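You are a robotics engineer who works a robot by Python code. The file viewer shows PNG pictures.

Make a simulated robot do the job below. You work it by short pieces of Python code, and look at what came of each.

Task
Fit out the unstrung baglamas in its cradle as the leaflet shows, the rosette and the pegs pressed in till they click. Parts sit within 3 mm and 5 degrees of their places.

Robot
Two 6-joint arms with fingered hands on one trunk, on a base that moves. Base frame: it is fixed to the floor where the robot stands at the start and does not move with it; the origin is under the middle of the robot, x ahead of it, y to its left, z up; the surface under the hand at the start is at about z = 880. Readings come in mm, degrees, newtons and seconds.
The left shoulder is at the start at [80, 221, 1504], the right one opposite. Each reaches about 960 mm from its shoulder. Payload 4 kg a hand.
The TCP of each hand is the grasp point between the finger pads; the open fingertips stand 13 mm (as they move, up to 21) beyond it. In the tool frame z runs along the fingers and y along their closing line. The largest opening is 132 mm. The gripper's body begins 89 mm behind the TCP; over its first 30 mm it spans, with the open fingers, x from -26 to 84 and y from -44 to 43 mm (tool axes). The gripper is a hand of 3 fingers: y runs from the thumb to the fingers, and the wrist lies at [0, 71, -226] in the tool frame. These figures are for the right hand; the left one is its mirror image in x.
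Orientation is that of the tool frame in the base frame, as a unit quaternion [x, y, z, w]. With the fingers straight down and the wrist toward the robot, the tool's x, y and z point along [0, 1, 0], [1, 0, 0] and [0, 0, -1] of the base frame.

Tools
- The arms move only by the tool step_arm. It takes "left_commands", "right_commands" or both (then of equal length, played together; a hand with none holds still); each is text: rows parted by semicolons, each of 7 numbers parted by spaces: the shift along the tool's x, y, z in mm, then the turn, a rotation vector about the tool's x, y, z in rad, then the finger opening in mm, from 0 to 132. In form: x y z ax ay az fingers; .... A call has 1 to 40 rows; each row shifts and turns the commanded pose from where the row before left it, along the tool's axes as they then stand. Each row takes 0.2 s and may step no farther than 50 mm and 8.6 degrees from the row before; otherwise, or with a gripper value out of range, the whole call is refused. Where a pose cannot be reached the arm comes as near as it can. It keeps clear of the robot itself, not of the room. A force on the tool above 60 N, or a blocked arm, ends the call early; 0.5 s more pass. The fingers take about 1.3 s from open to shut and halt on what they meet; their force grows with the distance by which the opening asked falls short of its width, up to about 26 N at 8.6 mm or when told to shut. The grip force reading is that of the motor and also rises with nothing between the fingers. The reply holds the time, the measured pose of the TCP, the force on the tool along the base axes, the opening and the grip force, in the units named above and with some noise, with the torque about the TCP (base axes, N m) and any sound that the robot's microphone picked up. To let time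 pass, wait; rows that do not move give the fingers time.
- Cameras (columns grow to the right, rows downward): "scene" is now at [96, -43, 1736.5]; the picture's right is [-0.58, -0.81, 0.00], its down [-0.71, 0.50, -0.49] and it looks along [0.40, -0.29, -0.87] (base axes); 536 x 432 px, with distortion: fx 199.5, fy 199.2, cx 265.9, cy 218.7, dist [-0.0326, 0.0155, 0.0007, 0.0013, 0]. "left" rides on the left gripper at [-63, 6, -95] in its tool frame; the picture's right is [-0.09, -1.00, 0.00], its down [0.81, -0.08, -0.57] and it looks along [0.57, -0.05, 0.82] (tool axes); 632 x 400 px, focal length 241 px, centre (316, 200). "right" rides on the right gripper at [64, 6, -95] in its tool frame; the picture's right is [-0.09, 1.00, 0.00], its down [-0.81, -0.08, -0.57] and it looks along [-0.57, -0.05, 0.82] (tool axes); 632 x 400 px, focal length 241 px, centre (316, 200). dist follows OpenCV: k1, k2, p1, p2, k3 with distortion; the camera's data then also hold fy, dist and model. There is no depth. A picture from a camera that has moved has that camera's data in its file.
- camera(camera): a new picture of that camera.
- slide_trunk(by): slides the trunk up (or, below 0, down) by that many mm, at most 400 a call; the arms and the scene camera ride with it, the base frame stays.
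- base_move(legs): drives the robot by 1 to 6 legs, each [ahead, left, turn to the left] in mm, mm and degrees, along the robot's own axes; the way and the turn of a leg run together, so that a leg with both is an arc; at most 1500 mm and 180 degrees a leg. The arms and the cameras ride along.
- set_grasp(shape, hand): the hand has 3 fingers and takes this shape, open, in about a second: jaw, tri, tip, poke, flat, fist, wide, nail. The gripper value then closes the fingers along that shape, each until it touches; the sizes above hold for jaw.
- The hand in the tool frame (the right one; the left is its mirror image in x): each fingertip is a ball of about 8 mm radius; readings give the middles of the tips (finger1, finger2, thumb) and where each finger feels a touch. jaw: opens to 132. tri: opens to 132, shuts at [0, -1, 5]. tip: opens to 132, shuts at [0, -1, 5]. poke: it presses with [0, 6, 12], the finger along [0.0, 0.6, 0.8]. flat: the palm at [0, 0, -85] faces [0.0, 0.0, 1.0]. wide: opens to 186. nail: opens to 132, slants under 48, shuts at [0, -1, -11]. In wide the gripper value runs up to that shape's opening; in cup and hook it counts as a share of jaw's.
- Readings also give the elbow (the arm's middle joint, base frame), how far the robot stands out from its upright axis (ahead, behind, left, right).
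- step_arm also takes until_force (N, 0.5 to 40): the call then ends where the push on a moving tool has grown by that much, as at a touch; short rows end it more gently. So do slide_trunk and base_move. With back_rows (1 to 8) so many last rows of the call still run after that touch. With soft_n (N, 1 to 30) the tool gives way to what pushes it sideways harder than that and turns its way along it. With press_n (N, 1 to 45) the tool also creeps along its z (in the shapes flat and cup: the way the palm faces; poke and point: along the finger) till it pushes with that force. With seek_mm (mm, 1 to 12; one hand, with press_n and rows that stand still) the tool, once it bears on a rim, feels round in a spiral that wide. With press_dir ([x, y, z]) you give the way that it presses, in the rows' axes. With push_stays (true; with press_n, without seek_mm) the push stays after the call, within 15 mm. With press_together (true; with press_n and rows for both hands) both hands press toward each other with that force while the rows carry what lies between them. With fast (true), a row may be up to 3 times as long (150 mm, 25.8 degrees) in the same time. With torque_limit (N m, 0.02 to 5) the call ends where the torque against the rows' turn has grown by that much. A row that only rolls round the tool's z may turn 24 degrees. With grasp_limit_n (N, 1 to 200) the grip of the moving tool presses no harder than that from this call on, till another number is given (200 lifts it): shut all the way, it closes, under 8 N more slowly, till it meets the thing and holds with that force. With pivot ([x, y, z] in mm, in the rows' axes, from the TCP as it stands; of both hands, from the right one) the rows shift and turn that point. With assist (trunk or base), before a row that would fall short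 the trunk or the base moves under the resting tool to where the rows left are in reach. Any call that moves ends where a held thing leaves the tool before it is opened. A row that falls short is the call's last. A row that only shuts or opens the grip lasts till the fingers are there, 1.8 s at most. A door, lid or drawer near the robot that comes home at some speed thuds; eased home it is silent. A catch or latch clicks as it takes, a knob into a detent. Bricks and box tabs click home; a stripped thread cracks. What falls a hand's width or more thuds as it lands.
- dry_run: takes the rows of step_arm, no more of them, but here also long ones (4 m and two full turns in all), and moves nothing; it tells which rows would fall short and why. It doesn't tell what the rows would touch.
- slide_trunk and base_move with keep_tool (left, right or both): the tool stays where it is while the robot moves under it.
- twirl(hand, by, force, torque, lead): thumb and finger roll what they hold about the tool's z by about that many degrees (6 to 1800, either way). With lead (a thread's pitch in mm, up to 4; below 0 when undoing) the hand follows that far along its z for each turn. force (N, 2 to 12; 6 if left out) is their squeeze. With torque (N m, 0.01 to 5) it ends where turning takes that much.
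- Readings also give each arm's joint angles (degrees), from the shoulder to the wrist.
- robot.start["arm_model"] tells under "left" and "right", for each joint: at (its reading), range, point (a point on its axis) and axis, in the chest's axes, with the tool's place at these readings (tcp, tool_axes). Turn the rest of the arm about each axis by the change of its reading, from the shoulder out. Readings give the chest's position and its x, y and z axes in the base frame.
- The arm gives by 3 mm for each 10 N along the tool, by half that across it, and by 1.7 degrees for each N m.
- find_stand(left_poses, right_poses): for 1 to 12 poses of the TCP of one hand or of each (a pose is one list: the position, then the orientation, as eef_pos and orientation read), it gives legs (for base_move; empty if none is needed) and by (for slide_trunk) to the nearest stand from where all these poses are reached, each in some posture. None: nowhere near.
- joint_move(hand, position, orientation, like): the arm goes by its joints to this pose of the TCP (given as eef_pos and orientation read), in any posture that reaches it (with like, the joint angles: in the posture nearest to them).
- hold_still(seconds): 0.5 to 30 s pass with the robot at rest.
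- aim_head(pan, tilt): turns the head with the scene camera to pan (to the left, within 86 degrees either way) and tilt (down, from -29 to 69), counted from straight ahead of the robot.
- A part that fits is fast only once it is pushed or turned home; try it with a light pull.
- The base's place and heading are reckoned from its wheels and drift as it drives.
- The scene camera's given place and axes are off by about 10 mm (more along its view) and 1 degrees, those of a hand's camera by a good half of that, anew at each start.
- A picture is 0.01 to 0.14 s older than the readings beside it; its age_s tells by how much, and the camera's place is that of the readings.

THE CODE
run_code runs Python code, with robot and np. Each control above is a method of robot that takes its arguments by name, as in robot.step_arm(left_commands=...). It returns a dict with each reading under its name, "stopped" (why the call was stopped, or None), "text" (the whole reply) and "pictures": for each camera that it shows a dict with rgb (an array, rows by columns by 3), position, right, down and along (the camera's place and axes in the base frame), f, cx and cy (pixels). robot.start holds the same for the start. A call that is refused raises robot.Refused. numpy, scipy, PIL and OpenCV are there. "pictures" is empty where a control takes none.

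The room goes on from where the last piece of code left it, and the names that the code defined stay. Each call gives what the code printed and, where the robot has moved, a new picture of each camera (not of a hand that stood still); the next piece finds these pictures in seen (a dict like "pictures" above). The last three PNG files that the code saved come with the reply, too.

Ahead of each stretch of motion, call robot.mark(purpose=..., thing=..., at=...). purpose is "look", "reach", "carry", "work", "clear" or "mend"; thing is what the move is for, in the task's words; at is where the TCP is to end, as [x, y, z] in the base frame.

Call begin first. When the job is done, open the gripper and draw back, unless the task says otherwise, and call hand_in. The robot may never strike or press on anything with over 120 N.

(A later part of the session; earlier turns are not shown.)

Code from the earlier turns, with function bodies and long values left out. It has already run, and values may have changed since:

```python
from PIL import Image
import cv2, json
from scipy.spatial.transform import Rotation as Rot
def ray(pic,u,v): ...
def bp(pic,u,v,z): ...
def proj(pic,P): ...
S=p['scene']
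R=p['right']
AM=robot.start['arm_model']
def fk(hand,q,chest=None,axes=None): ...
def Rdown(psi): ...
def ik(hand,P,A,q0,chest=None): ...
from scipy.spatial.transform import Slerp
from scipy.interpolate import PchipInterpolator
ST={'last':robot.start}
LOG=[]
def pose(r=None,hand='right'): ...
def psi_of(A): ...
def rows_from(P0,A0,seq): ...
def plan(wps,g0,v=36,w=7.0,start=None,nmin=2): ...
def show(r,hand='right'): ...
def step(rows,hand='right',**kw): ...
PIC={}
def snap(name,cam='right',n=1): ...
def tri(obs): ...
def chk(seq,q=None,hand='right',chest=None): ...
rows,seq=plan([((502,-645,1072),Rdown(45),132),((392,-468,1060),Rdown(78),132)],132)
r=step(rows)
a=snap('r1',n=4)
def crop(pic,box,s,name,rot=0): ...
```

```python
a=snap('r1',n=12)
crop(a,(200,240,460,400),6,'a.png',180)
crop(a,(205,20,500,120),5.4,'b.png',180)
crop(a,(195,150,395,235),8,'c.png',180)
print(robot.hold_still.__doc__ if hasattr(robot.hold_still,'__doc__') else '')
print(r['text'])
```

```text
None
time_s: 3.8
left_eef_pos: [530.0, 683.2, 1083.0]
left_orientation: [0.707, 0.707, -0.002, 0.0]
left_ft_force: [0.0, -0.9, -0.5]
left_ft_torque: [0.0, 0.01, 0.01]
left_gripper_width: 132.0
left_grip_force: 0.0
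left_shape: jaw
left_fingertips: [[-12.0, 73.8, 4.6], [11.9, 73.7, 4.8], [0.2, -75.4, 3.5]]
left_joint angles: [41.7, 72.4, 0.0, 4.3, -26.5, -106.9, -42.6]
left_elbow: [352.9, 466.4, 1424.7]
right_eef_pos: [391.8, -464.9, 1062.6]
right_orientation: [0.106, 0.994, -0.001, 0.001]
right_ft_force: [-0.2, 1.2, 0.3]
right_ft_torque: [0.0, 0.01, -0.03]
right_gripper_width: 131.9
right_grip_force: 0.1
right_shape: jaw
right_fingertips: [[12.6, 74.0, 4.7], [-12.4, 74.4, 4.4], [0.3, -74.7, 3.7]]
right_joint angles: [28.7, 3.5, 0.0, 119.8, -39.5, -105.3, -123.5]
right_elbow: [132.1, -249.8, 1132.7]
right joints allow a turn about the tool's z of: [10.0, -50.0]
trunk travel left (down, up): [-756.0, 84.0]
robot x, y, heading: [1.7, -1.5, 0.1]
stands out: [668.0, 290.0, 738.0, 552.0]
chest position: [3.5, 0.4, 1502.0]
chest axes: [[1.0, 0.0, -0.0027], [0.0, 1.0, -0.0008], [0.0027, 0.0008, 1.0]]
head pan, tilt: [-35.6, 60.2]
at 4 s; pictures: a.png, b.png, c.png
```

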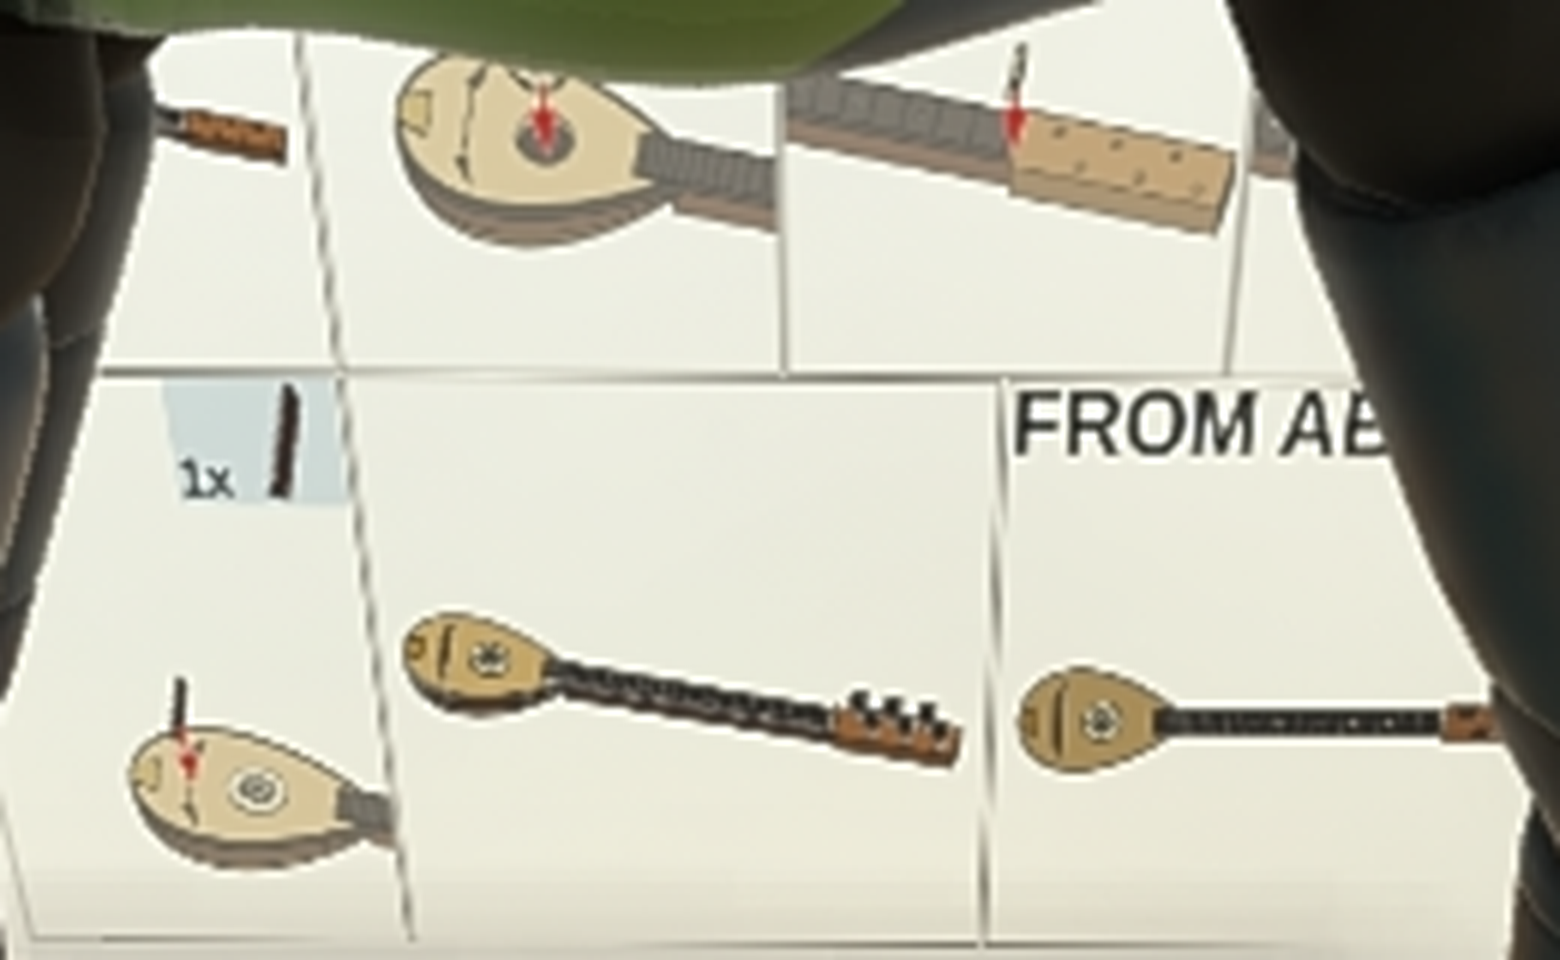

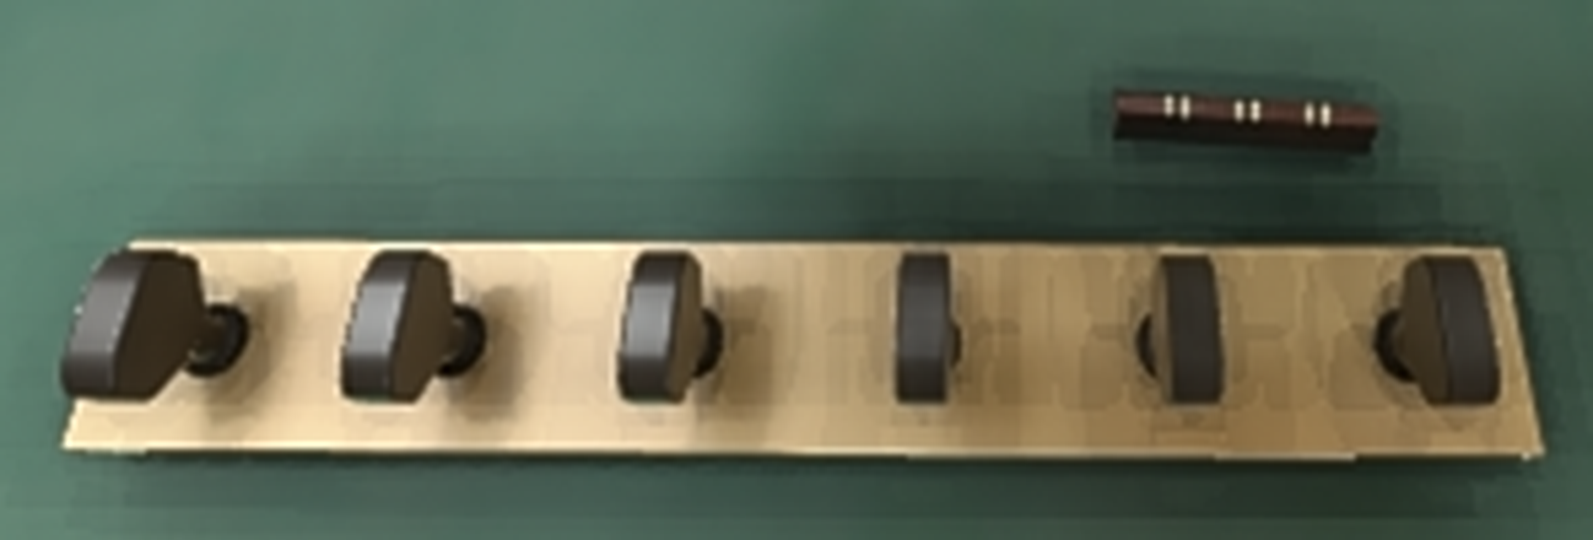

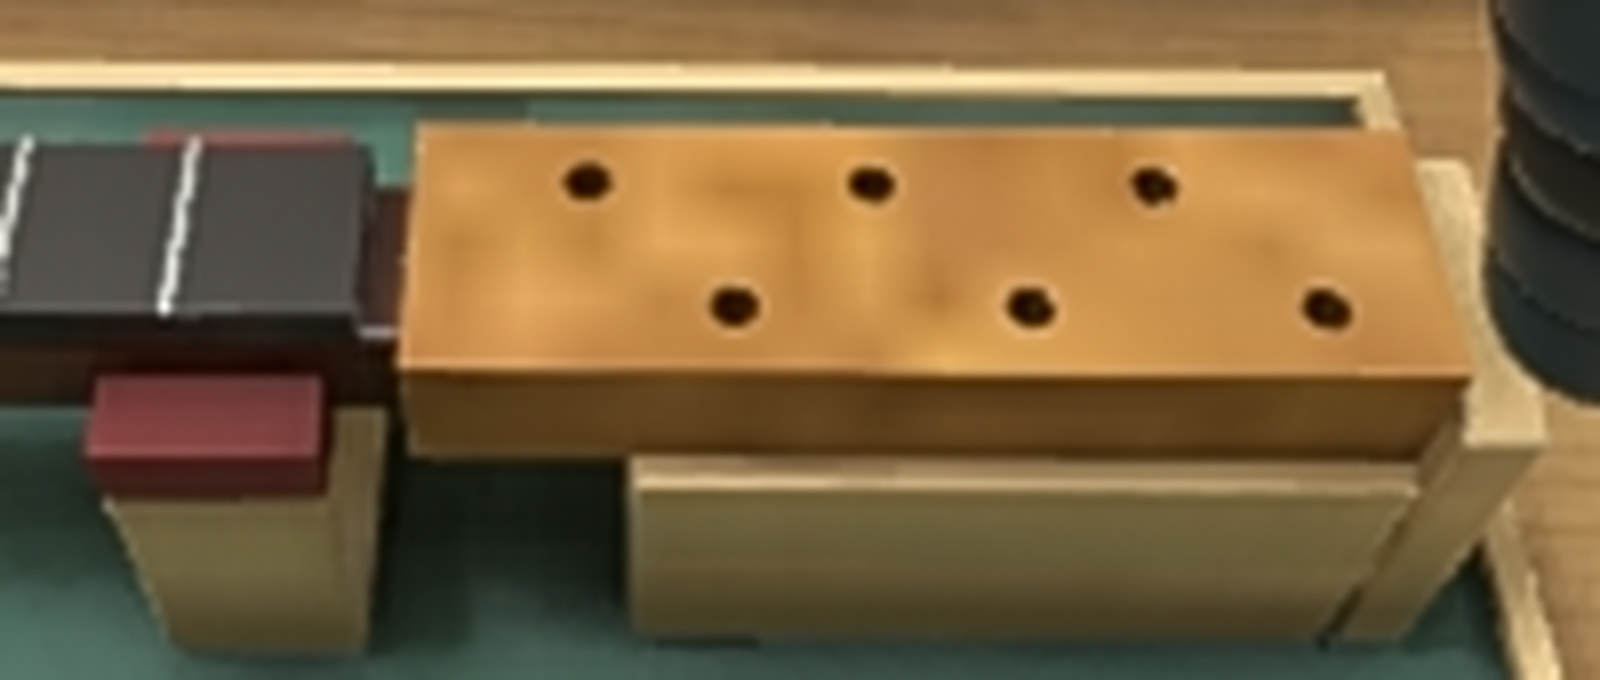

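```python
def ortho(pic,O,ex,ey,w,h,s,name=None,interp=cv2.INTER_CUBIC):
    """O top-left, ex right, ey down (unit vectors), size in mm, s px/mm"""
    W,H=int(w*s),int(h*s)
    xs,ys=np.meshgrid((np.arange(W)+.5)/s,(np.arange(H)+.5)/s)
    P=np.array(O)+xs[...,None]*np.array(ex)+ys[...,None]*np.array(ey)
    Q=P.reshape(-1,3)-pic['position']
    X=np.stack([Q@pic['right'],Q@pic['down'],Q@pic['along']],1)
    if 'dist' in pic: uv=proj(pic,P.reshape(-1,3))
    else: uv=np.stack([X[:,0]/X[:,2]*pic['f']+pic['cx'],X[:,1]/X[:,2]*pic['f']+pic['cy']],1)+PXO
    uv[X[:,2]<=0]=-100
    uv=uv.reshape(H,W,2).astype(np.float32)
    im=cv2.remap(np.asarray(pic['rgb'],np.float32),uv[...,0],uv[...,1],interp)
    im=np.clip(im,0,255).astype(np.uint8)
    if name: Image.fromarray(im).save(name)
    return im
PXO=np.array([-.5,-.5])
th=np.radians(-18.0); Vv=np.array([np.cos(th),np.sin(th),0]); Uu=np.array([np.sin(th),-np.cos(th),0]); Z=np.array([0,0,1.])
B=np.array([534,-717,880.]); T=np.array([630,-702,1121.]); up=(T-B); up-=Uu*(up@Uu); up/=np.linalg.norm(up); print(up,np.degrees(np.arccos(up[2])))
O=B-Uu*230+up*300
ortho(PIC['r0'],O,Uu,-up,240,310,4,'a.png')
ortho(PIC['r1'],B-Uu*330+up*110,Uu,-up,300,90,5.3,'b.png')
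```

```text
[ 0.3 -0.1  0.9] 19.779126063793324
at 4 s; pictures: a.png, b.png
```

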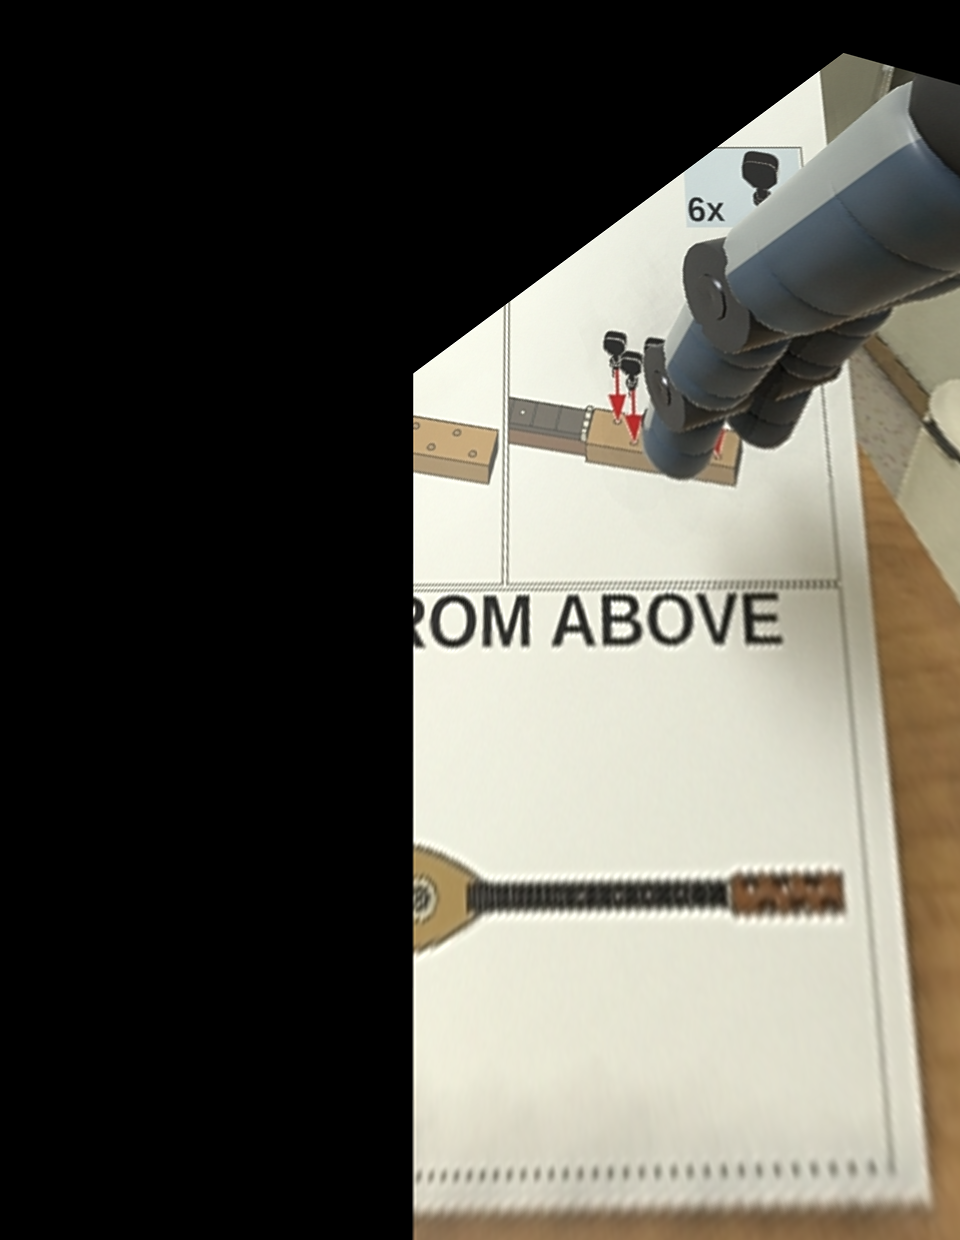

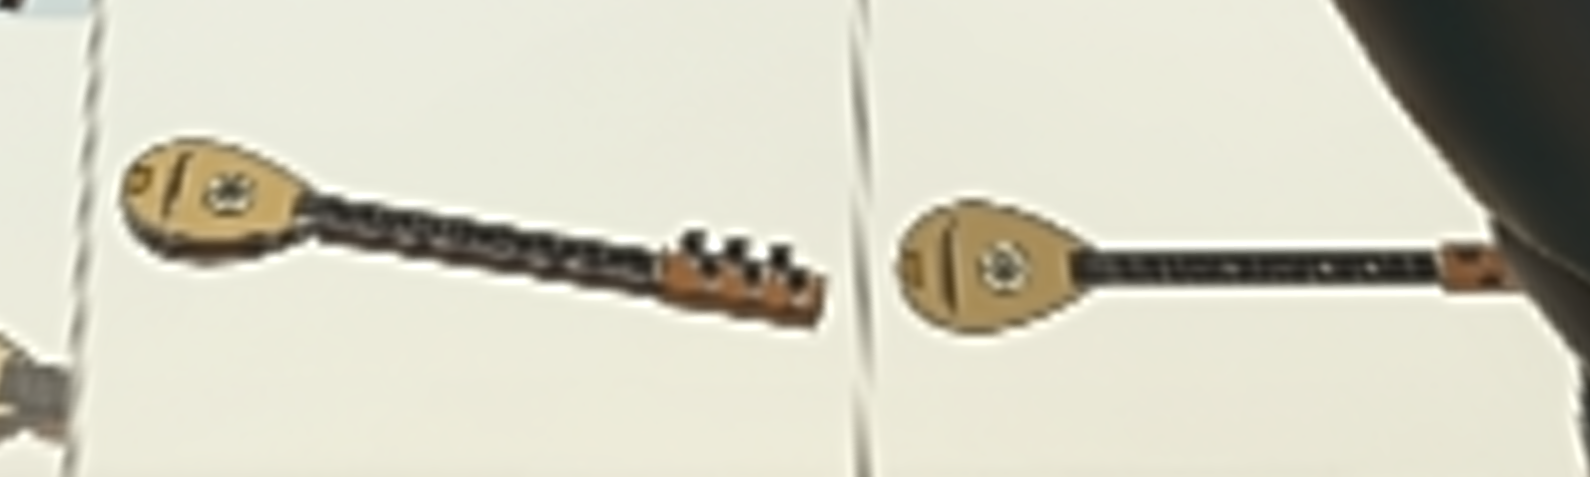

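```python
np.set_printoptions(precision=2,suppress=True,linewidth=150)
for i in range(5):
    c=robot.camera(camera='right'); pc=c['pictures']['right']; print(pc['position'],np.round(pc['along']*1000,1),np.round(pc['right']*1000,1),c['taken'])
print(c['text'])
def camR(pic): return np.stack([pic['right'],pic['down'],pic['along']],1)
P0,A0=pose(robot.start); print(A0.T@(R['position']-P0)); print(np.round(A0.T@camR(R)*1000,1))
P0,A0=pose(r); pp=r['pictures']['right']; print(A0.T@(pp['position']-P0)); print(np.round(A0.T@camR(pp)*1000,1))
def UV(P): P=np.array(P); return np.array([P@Uu,P@Vv,P[...,2]]).T
def W(u,v,z): return Uu*u+Vv*v+Z*z
for k,(u,v,z) in {'ros':(566,93,890),'peg1':(476,60,925),'peg6':(232,59,925),'bridge':(270,97,890),'h1':(321.5,212,945),'h6':(229,196,945)}.items(): print(k,UV(bp(a,u,v,z)))
```

```text
[ 330.6 -445.6 1154.7] [ 552.  -173.5 -815.6] [300.9 953.7   0.8] 
[ 330.6 -445.6 1154.7] [ 552.  -173.5 -815.6] [300.9 953.7   0.8] 
[ 330.6 -445.6 1154.7] [ 552.  -173.5 -815.6] [300.9 953.7   0.8] 
[ 330.6 -445.6 1154.7] [ 552.  -173.5 -815.6] [300.9 953.7   0.8] 
[ 330.6 -445.6 1154.7] [ 552.  -173.5 -815.6] [300.9 953.7   0.8] 
taken
[ 67.1    5.33 -94.02]
[[ -91.8 -814.7 -572.6]
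 [ 995.8  -76.5  -50.8]
 [  -2.5 -574.8  818.3]]
Traceback (most recent call last):
  File "code10", line 8, in <module>
    P0,A0=pose(r); pp=r['pictures']['right']; print(A0.T@(pp['position']-P0)); print(np.round(A0.T@camR(pp)*1000,1))
                      ~~~~~~~~~~~~~^^^^^^^^^
KeyError: 'right'
at 4 s; pictures: none, as the robot has not moved
```

```python
al=np.array([-0.5727,-0.0532,0.818]); al/=np.linalg.norm(al); ri=np.array([-0.0925,0.9957,0]); ri-=al*(ri@al); ri/=np.linalg.norm(ri); dn=np.cross(al,ri)
MN=np.stack([ri,dn,al],1); CN=np.array([63.5,5.9,-95.2])
def ortho_R(M):
    u,_,vt=np.linalg.svd(M); return u@vt
def tcp_of(pic):
    if 'tcp' in pic: return pic['tcp']
    A=ortho_R(camR(pic))@MN.T; return np.array(pic['position'])-A@CN,A
def UV(P): P=np.array(P); return np.array([P@Uu,P@Vv,P[...,2]]).T
def W(u,v,z): return Uu*u+Vv*v+Z*z
for n in('r0','r1'):
    P,A=tcp_of(PIC[n]); print(P,psi_of(A),A[:,2]*100)
for k,(u,v,z) in {'ros':(566,93,890),'peg1':(476,60,925),'peg6':(232,59,925),'bridge':(270,97,890),'h1':(321.5,212,945),'h6':(229,196,945)}.items(): print(k,UV(bp(a,u,v,z)))
from PIL import ImageDraw
def sphere_outline(Xc,rad,n=60):
    d=np.linalg.norm(Xc); e=Xc/d; e1=np.cross(e,[0,1,0]);e1/=np.linalg.norm(e1);e2=np.cross(e,e1); s=rad/d;c=np.sqrt(1-s*s)
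    t=np.linspace(0,2*np.pi,n); D=c*e+s*(np.cos(t)[:,None]*e1+np.sin(t)[:,None]*e2)
    return D[:,:2]/D[:,2:]*241.4+[316,200]
s=5
im=Image.fromarray(np.clip(a['rgb']*1.3,0,255).astype(np.uint8)).resize((632*s,400*s),Image.LANCZOS); d=ImageDraw.Draw(im)
for t in r['right_fingertips']:
    o=sphere_outline(MN.T@(np.array(t)-CN),8); d.line([tuple(x*s) for x in o],fill='red',width=1); print(o.mean(0))
im.crop((150*s,110*s,520*s,250*s)).save('a.png')
```

```text
[ 528.91 -680.18 1082.69] 0.039986936705377965 [  -0.03    0.02 -100.  ]
[ 391.82 -464.84 1059.77] 77.79661537322919 [   0.43   -0.05 -100.  ]
ros [ 65.07 503.59 890.  ]
peg1 [188.96 472.08 925.  ]
peg6 [390.55 473.07 925.  ]
bridge [368.4  509.98 890.  ]
h1 [313.99 617.08 945.  ]
h6 [411.8  596.45 945.  ]
[479.32 152.28]
[465.73 198.71]
[167.38 201.38]
at 4 s; pictures: a.png
```

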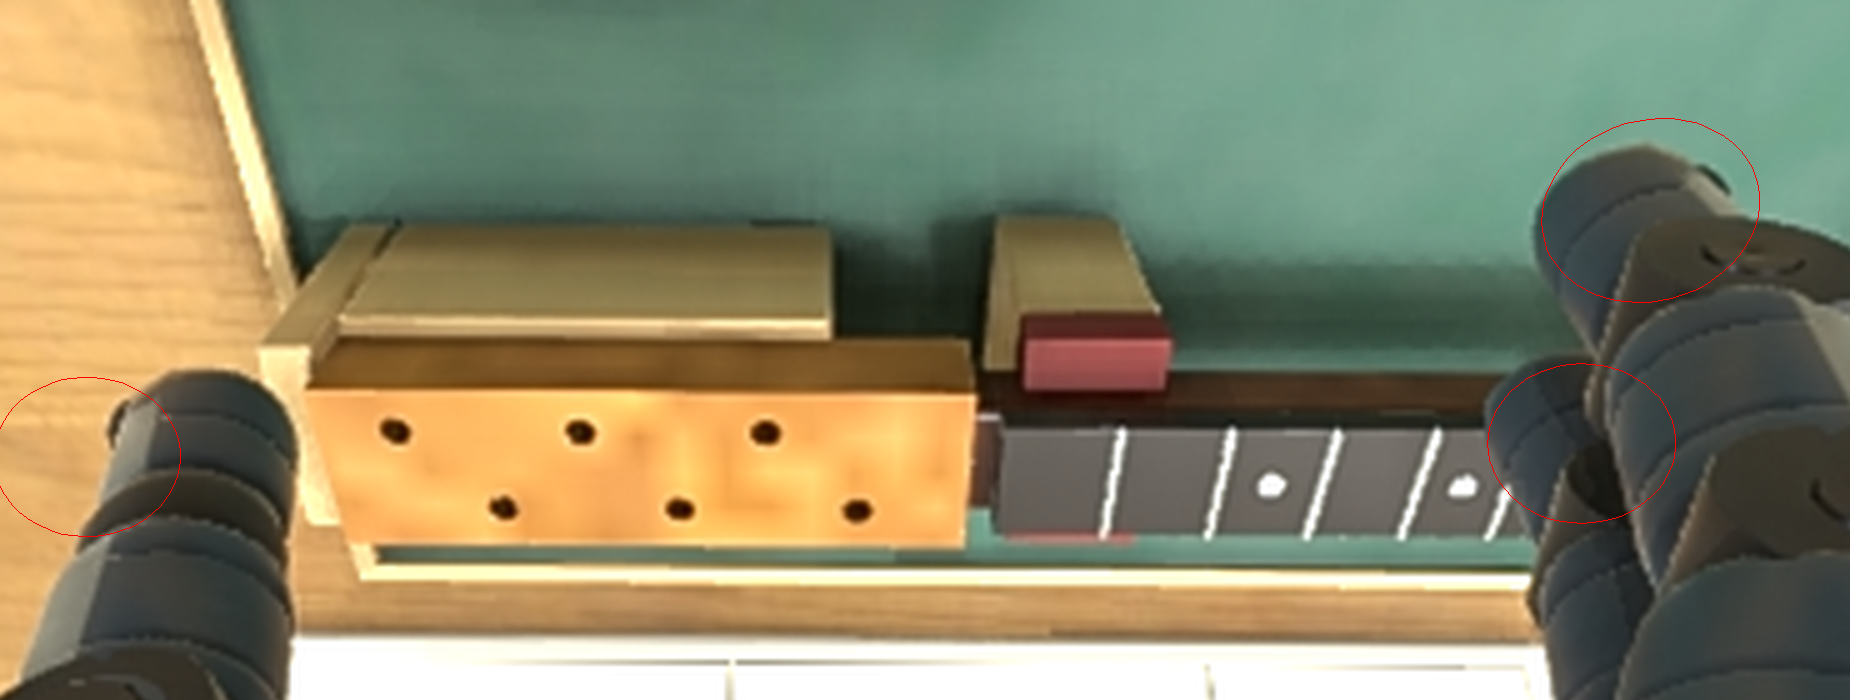

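```python
crop(a,(525,58,632,128),12,'a.png',180)
ortho(a,W(0,560,890),Uu,-Vv,440,120,3.6,'b.png')
ortho(a,W(240,650,945),Uu,-Vv,200,90,8,'c.png')
```

```text
at 4 s; pictures: a.png, b.png, c.png
```

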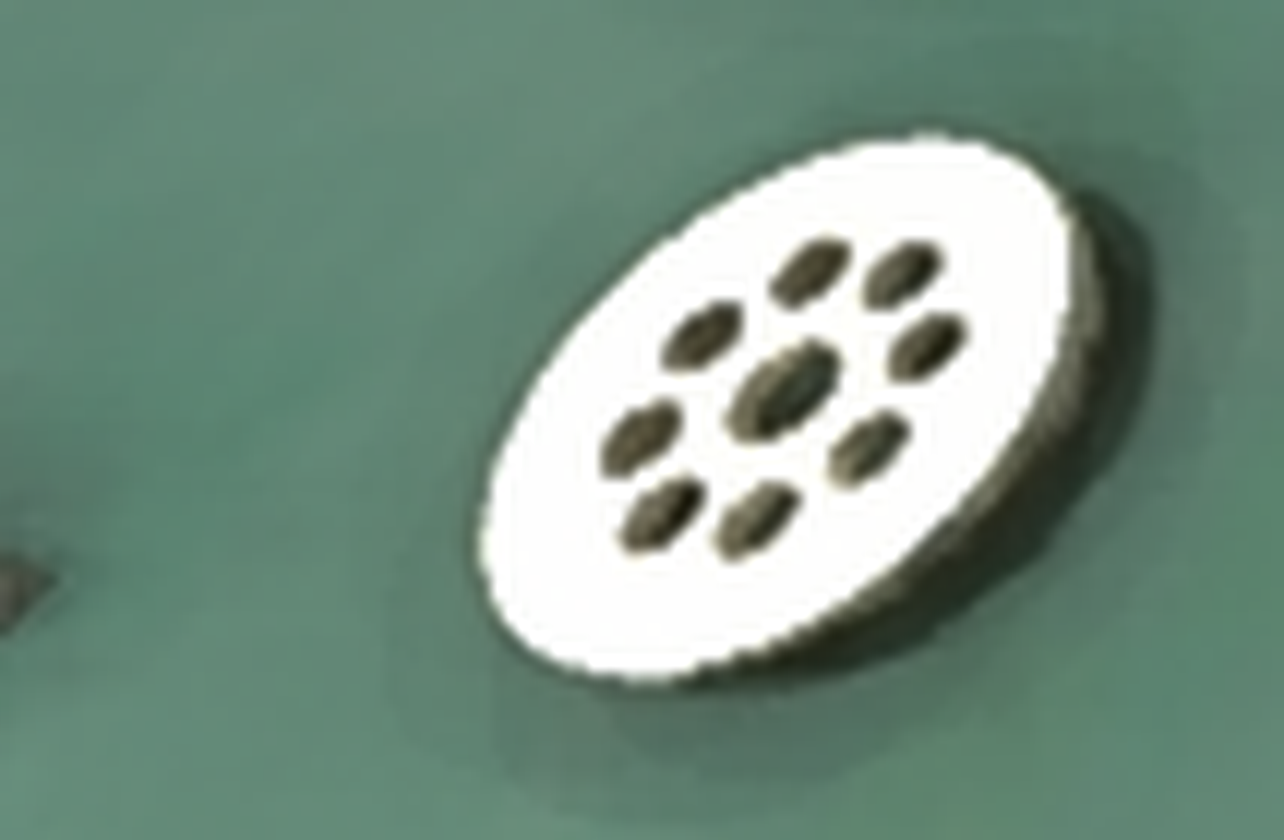

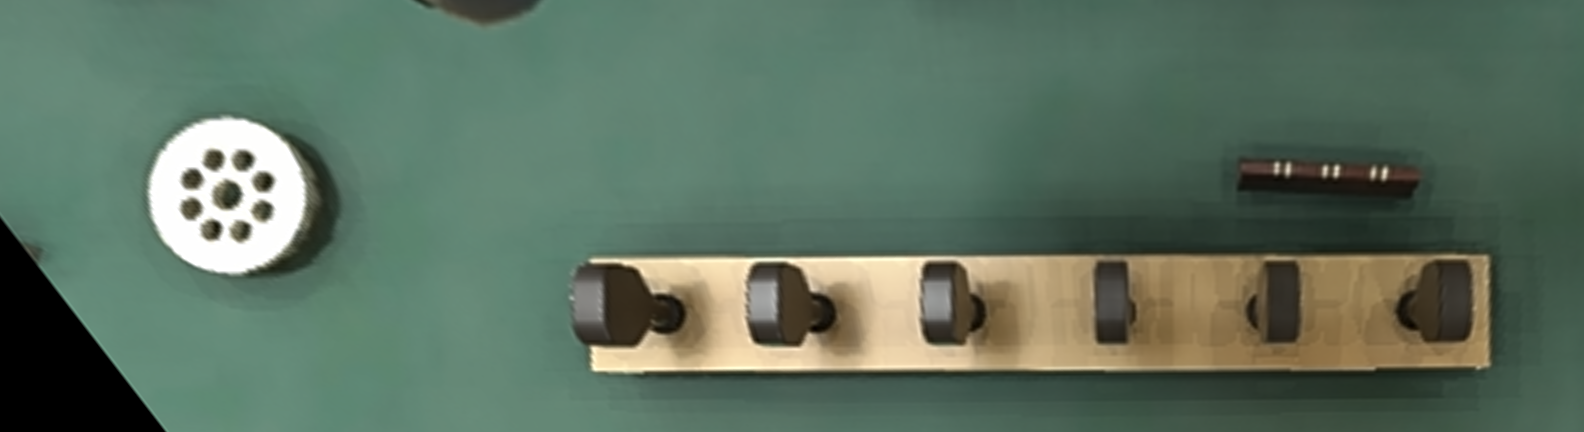

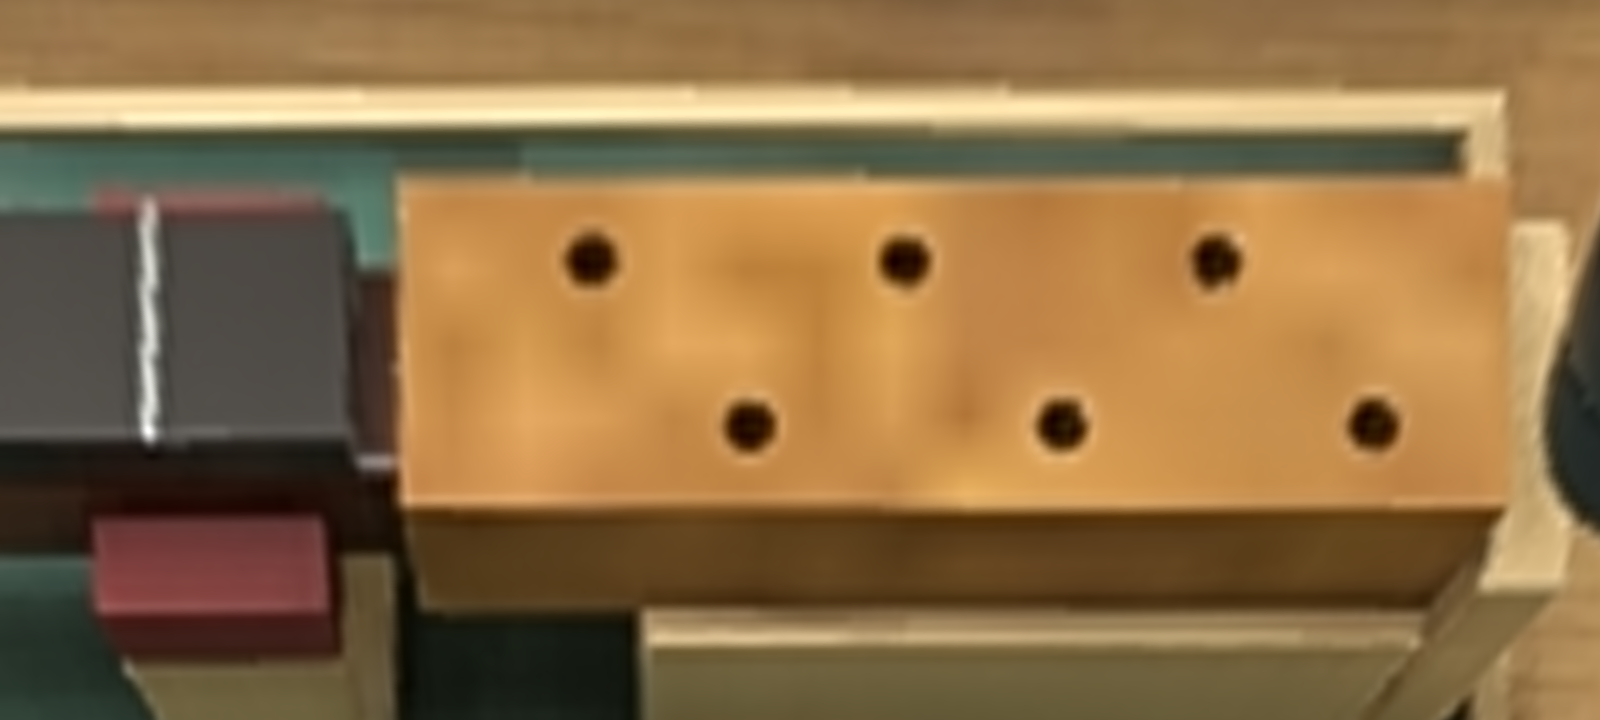

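```python
CMD={'P':tcp_of(a)[0],'A':Rdown(77.9)}
def go(wps,g0,check=True,v=36,w=7.0,extra=0,**kw):
    rows,seq=plan(wps,g0,v=v,w=w,start=(CMD['P'],CMD['A']))
    if check:
        o=chk(seq)
        rg=np.array(AM['right']['range'])
        if (o<rg[:,0]-.01).any() or (o>rg[:,1]+.01).any(): print('LIMIT'); return None
    rows+=f'; 0 0 0 0 0 0 {seq[-1][2]:.1f}'*extra
    r=step(rows,**kw); CMD['P'],CMD['A']=seq[-1][0].copy(),seq[-1][1].copy()
    return r
def where(name=None,n=1):
    pic=snap(name or '_',n=n); P,A=tcp_of(pic); print('cam-TCP',P,'UV',UV(P),'psi %.2f'%psi_of(A),'z',A[:,2]*100,'| cmd-err',P-CMD['P']); return pic
robot.mark(purpose='reach',thing='rosette',at=[445,-226,975])
r=go([((445,-226,975),Rdown(117),110)],132)
b=where('r2',8)
crop(b,(0,0,632,400),2.5,'a.png',180)
```

```text
min [  -9.75   -5.55    0.    114.21  -39.73 -105.05 -122.96] max [  26.41    3.05    0.    120.65  -37.98  -93.95 -115.14] end [  -9.75   -5.23    0.    114.21  -37.98  -93.95 -115.14]
t 6.9 P [ 443.7 -227.2  977.8] psi 117.1 z [   0.6   -0.1 -100. ] F [1.1, 0.2, 0.7] T [0.02, -0.01, 0.0] w 111.3 gf 0.0 stop None
   q [-9.6, -6.4, 0.0, 115.8, -37.9, -93.7, -115.3] tips [[12.2, 61.7, 5.7], [-12.3, 61.6, 6.7], [-0.4, -64.3, 4.0]]
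   extra {"right joints allow a turn about the tool's z of": [30.0, -50.0]}
cam-TCP [ 443.37 -225.81  977.25] UV [ 77.75 491.45 977.25] psi 117.10 z [   0.58    0.02 -100.  ] | cmd-err [-1.63  0.19  2.25]
at 7 s; pictures: scene, right, a.png
```

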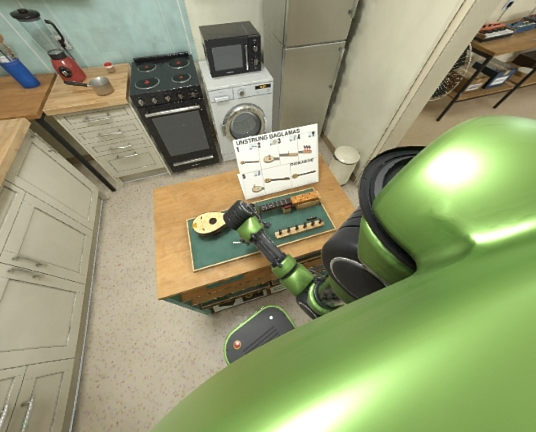

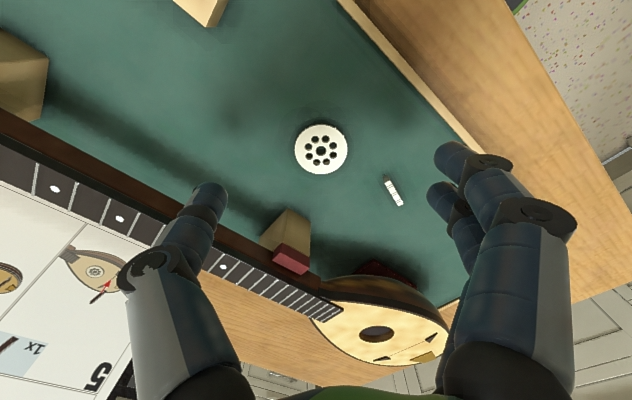

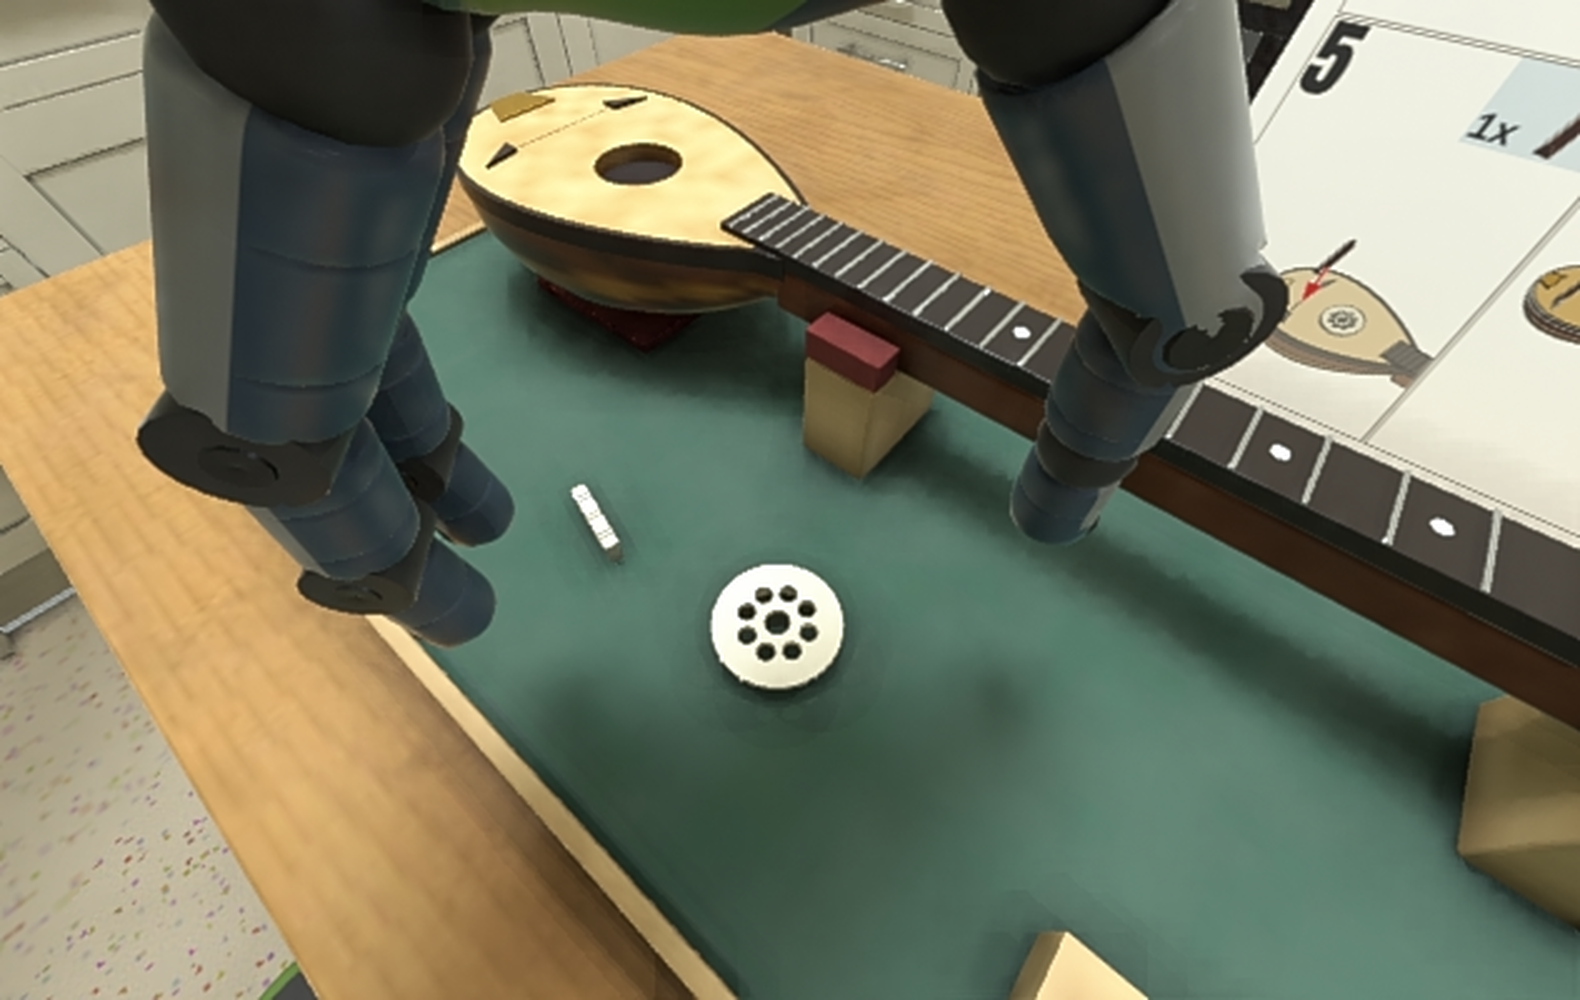

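```python
def gray(pic): return np.asarray(pic['rgb'],float)@[.3,.59,.11]
def blob(n,u,v,rad,dark=True):
    g=gray(PIC[n]); 
    for it in range(4):
        x0,y0=int(round(u-rad-1)),int(round(v-rad-1)); x0=max(x0,0);y0=max(y0,0); w=g[y0:y0+int(2*rad+3),x0:x0+int(2*rad+3)]
        ys,xs=np.mgrid[:w.shape[0],:w.shape[1]]; xs=xs+x0+.5; ys=ys+y0+.5
        m=np.hypot(xs-u,ys-v)<=rad
        lo,hi=np.percentile(w[m],3),np.percentile(w[m],97)
        t=(w-lo)/(hi-lo); t=1-t if dark else t
        t=np.clip((t-.3)/.4,0,1)*m
        u,v=(t*xs).sum()/t.sum(),(t*ys).sum()/t.sum()
    return round(u,2),round(v,2)
def zoom(n,box,s,name,marks=(),gain=1.,grid=10,gamma=1.):
    pic=PIC[n] if isinstance(n,str) else n
    arr=255*np.clip(np.asarray(pic['rgb'],float)*gain/255,0,1)**gamma
    im=Image.fromarray(arr.astype(np.uint8)).crop(box); im=im.resize((int(im.width*s),int(im.height*s)),Image.BICUBIC); d=ImageDraw.Draw(im)
    if grid:
        for x in range(-(-box[0]//grid)*grid,box[2],grid): d.line([((x-box[0])*s,0),((x-box[0])*s,8)],fill='yellow'); d.text(((x-box[0])*s+2,8),str(x),fill='yellow')
        for y in range(-(-box[1]//grid)*grid,box[3],grid): d.line([(0,(y-box[1])*s),(8,(y-box[1])*s)],fill='yellow'); d.text((10,(y-box[1])*s-4),str(y),fill='yellow')
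    for m in marks:
        m=np.atleast_2d(m); q=[((x-box[0])*s,(y-box[1])*s) for x,y in m]
        if len(q)==1: x,y=q[0]; d.line([(x-5,y),(x+5,y)],fill='red'); d.line([(x,y-5),(x,y+5)],fill='red')
        else: d.line(q,fill='red')
    if name: im.save(name)
    return im
def multi(items,s,name,cols=4,half=16,**kw):
    ims=[]
    for n,u,v in items:
        x0,y0=int(round(u))-half,int(round(v))-half
        im=zoom(n,(x0,y0,x0+2*half,y0+2*half),s,None,marks=[(u,v)],grid=5,**kw); ImageDraw.Draw(im).text((20,im.height-14),f'{n} {u:.1f},{v:.1f}',fill='cyan'); ims.append(im)
    w=ims[0].width; out=Image.new('RGB',(w*cols+4*cols,(w+4)*(-(-len(ims)//cols))))
    for i,im in enumerate(ims): out.paste(im,((i%cols)*(w+4),(i//cols)*(w+4)))
    out.save(name)
OBS={}
def add(f,n,uv): OBS.setdefault(f,{})[n]=tuple(uv)
add('ros','r1',blob('r1',566.5,95.5,4)); add('ros','r2',blob('r2',321,151,6.5))
add('dot1','r1',blob('r1',404,207,5,False)); add('dot1','r2',blob('r2',55,189,8,False))
add('dot2','r1',blob('r1',442,207,5,False)); add('dot2','r2',blob('r2',119,219,8,False))
add('dot3','r2',blob('r2',223,267,6,False))
for i,(u,v) in enumerate([(321.5,212),(303,196.5),(286,212),(266,196.5),(251,212),(229,196.5)]): add('h%d'%(i+1),'r1',blob('r1',u,v,5.5))
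print(OBS)
multi([('r1',475.5,75.5),('r2',205,27.5),('r1',417,267),('r2',95,272),('r1',391.5,244),('r2',86,224),('r1',349,153.5),('r2',49,59),('r1',539,155.5),('r2',287,208.5),('r1',578,189),('r2',281,243.5)],12,'a.png')
multi([('r1',212,187.5),('r0',162,16),('r1',218.5,219),('r0',217,28),('r1',222.5,225.5),('r0',302,81.5),('r1',202.5,179),('r0',165,35)],12,'b.png')
```

```text
{'ros': {'r1': (np.float64(566.36), np.float64(95.23)), 'r2': (np.float64(320.99), np.float64(150.93))}, 'dot1': {'r1': (np.float64(404.33), np.float64(207.11)), 'r2': (np.float64(55.08), np.float64(189.15))}, 'dot2': {'r1': (np.float64(442.69), np.float64(207.47)), 'r2': (np.float64(119.77), np.float64(218.99))}, 'dot3': {'r2': (np.float64(223.24), np.float64(266.95))}, 'h1': {'r1': (np.float64(321.56), np.float64(212.22))}, 'h2': {'r1': (np.float64(303.16), np.float64(196.62))}, 'h3': {'r1': (np.float64(286.06), np.float64(211.96))}, 'h4': {'r1': (np.float64(266.15), np.float64(196.51))}, 'h5': {'r1': (np.float64(250.84), np.float64(211.7))}, 'h6': {'r1': (np.float64(229.14), np.float64(196.31))}}
at 7 s; pictures: a.png, b.png
```

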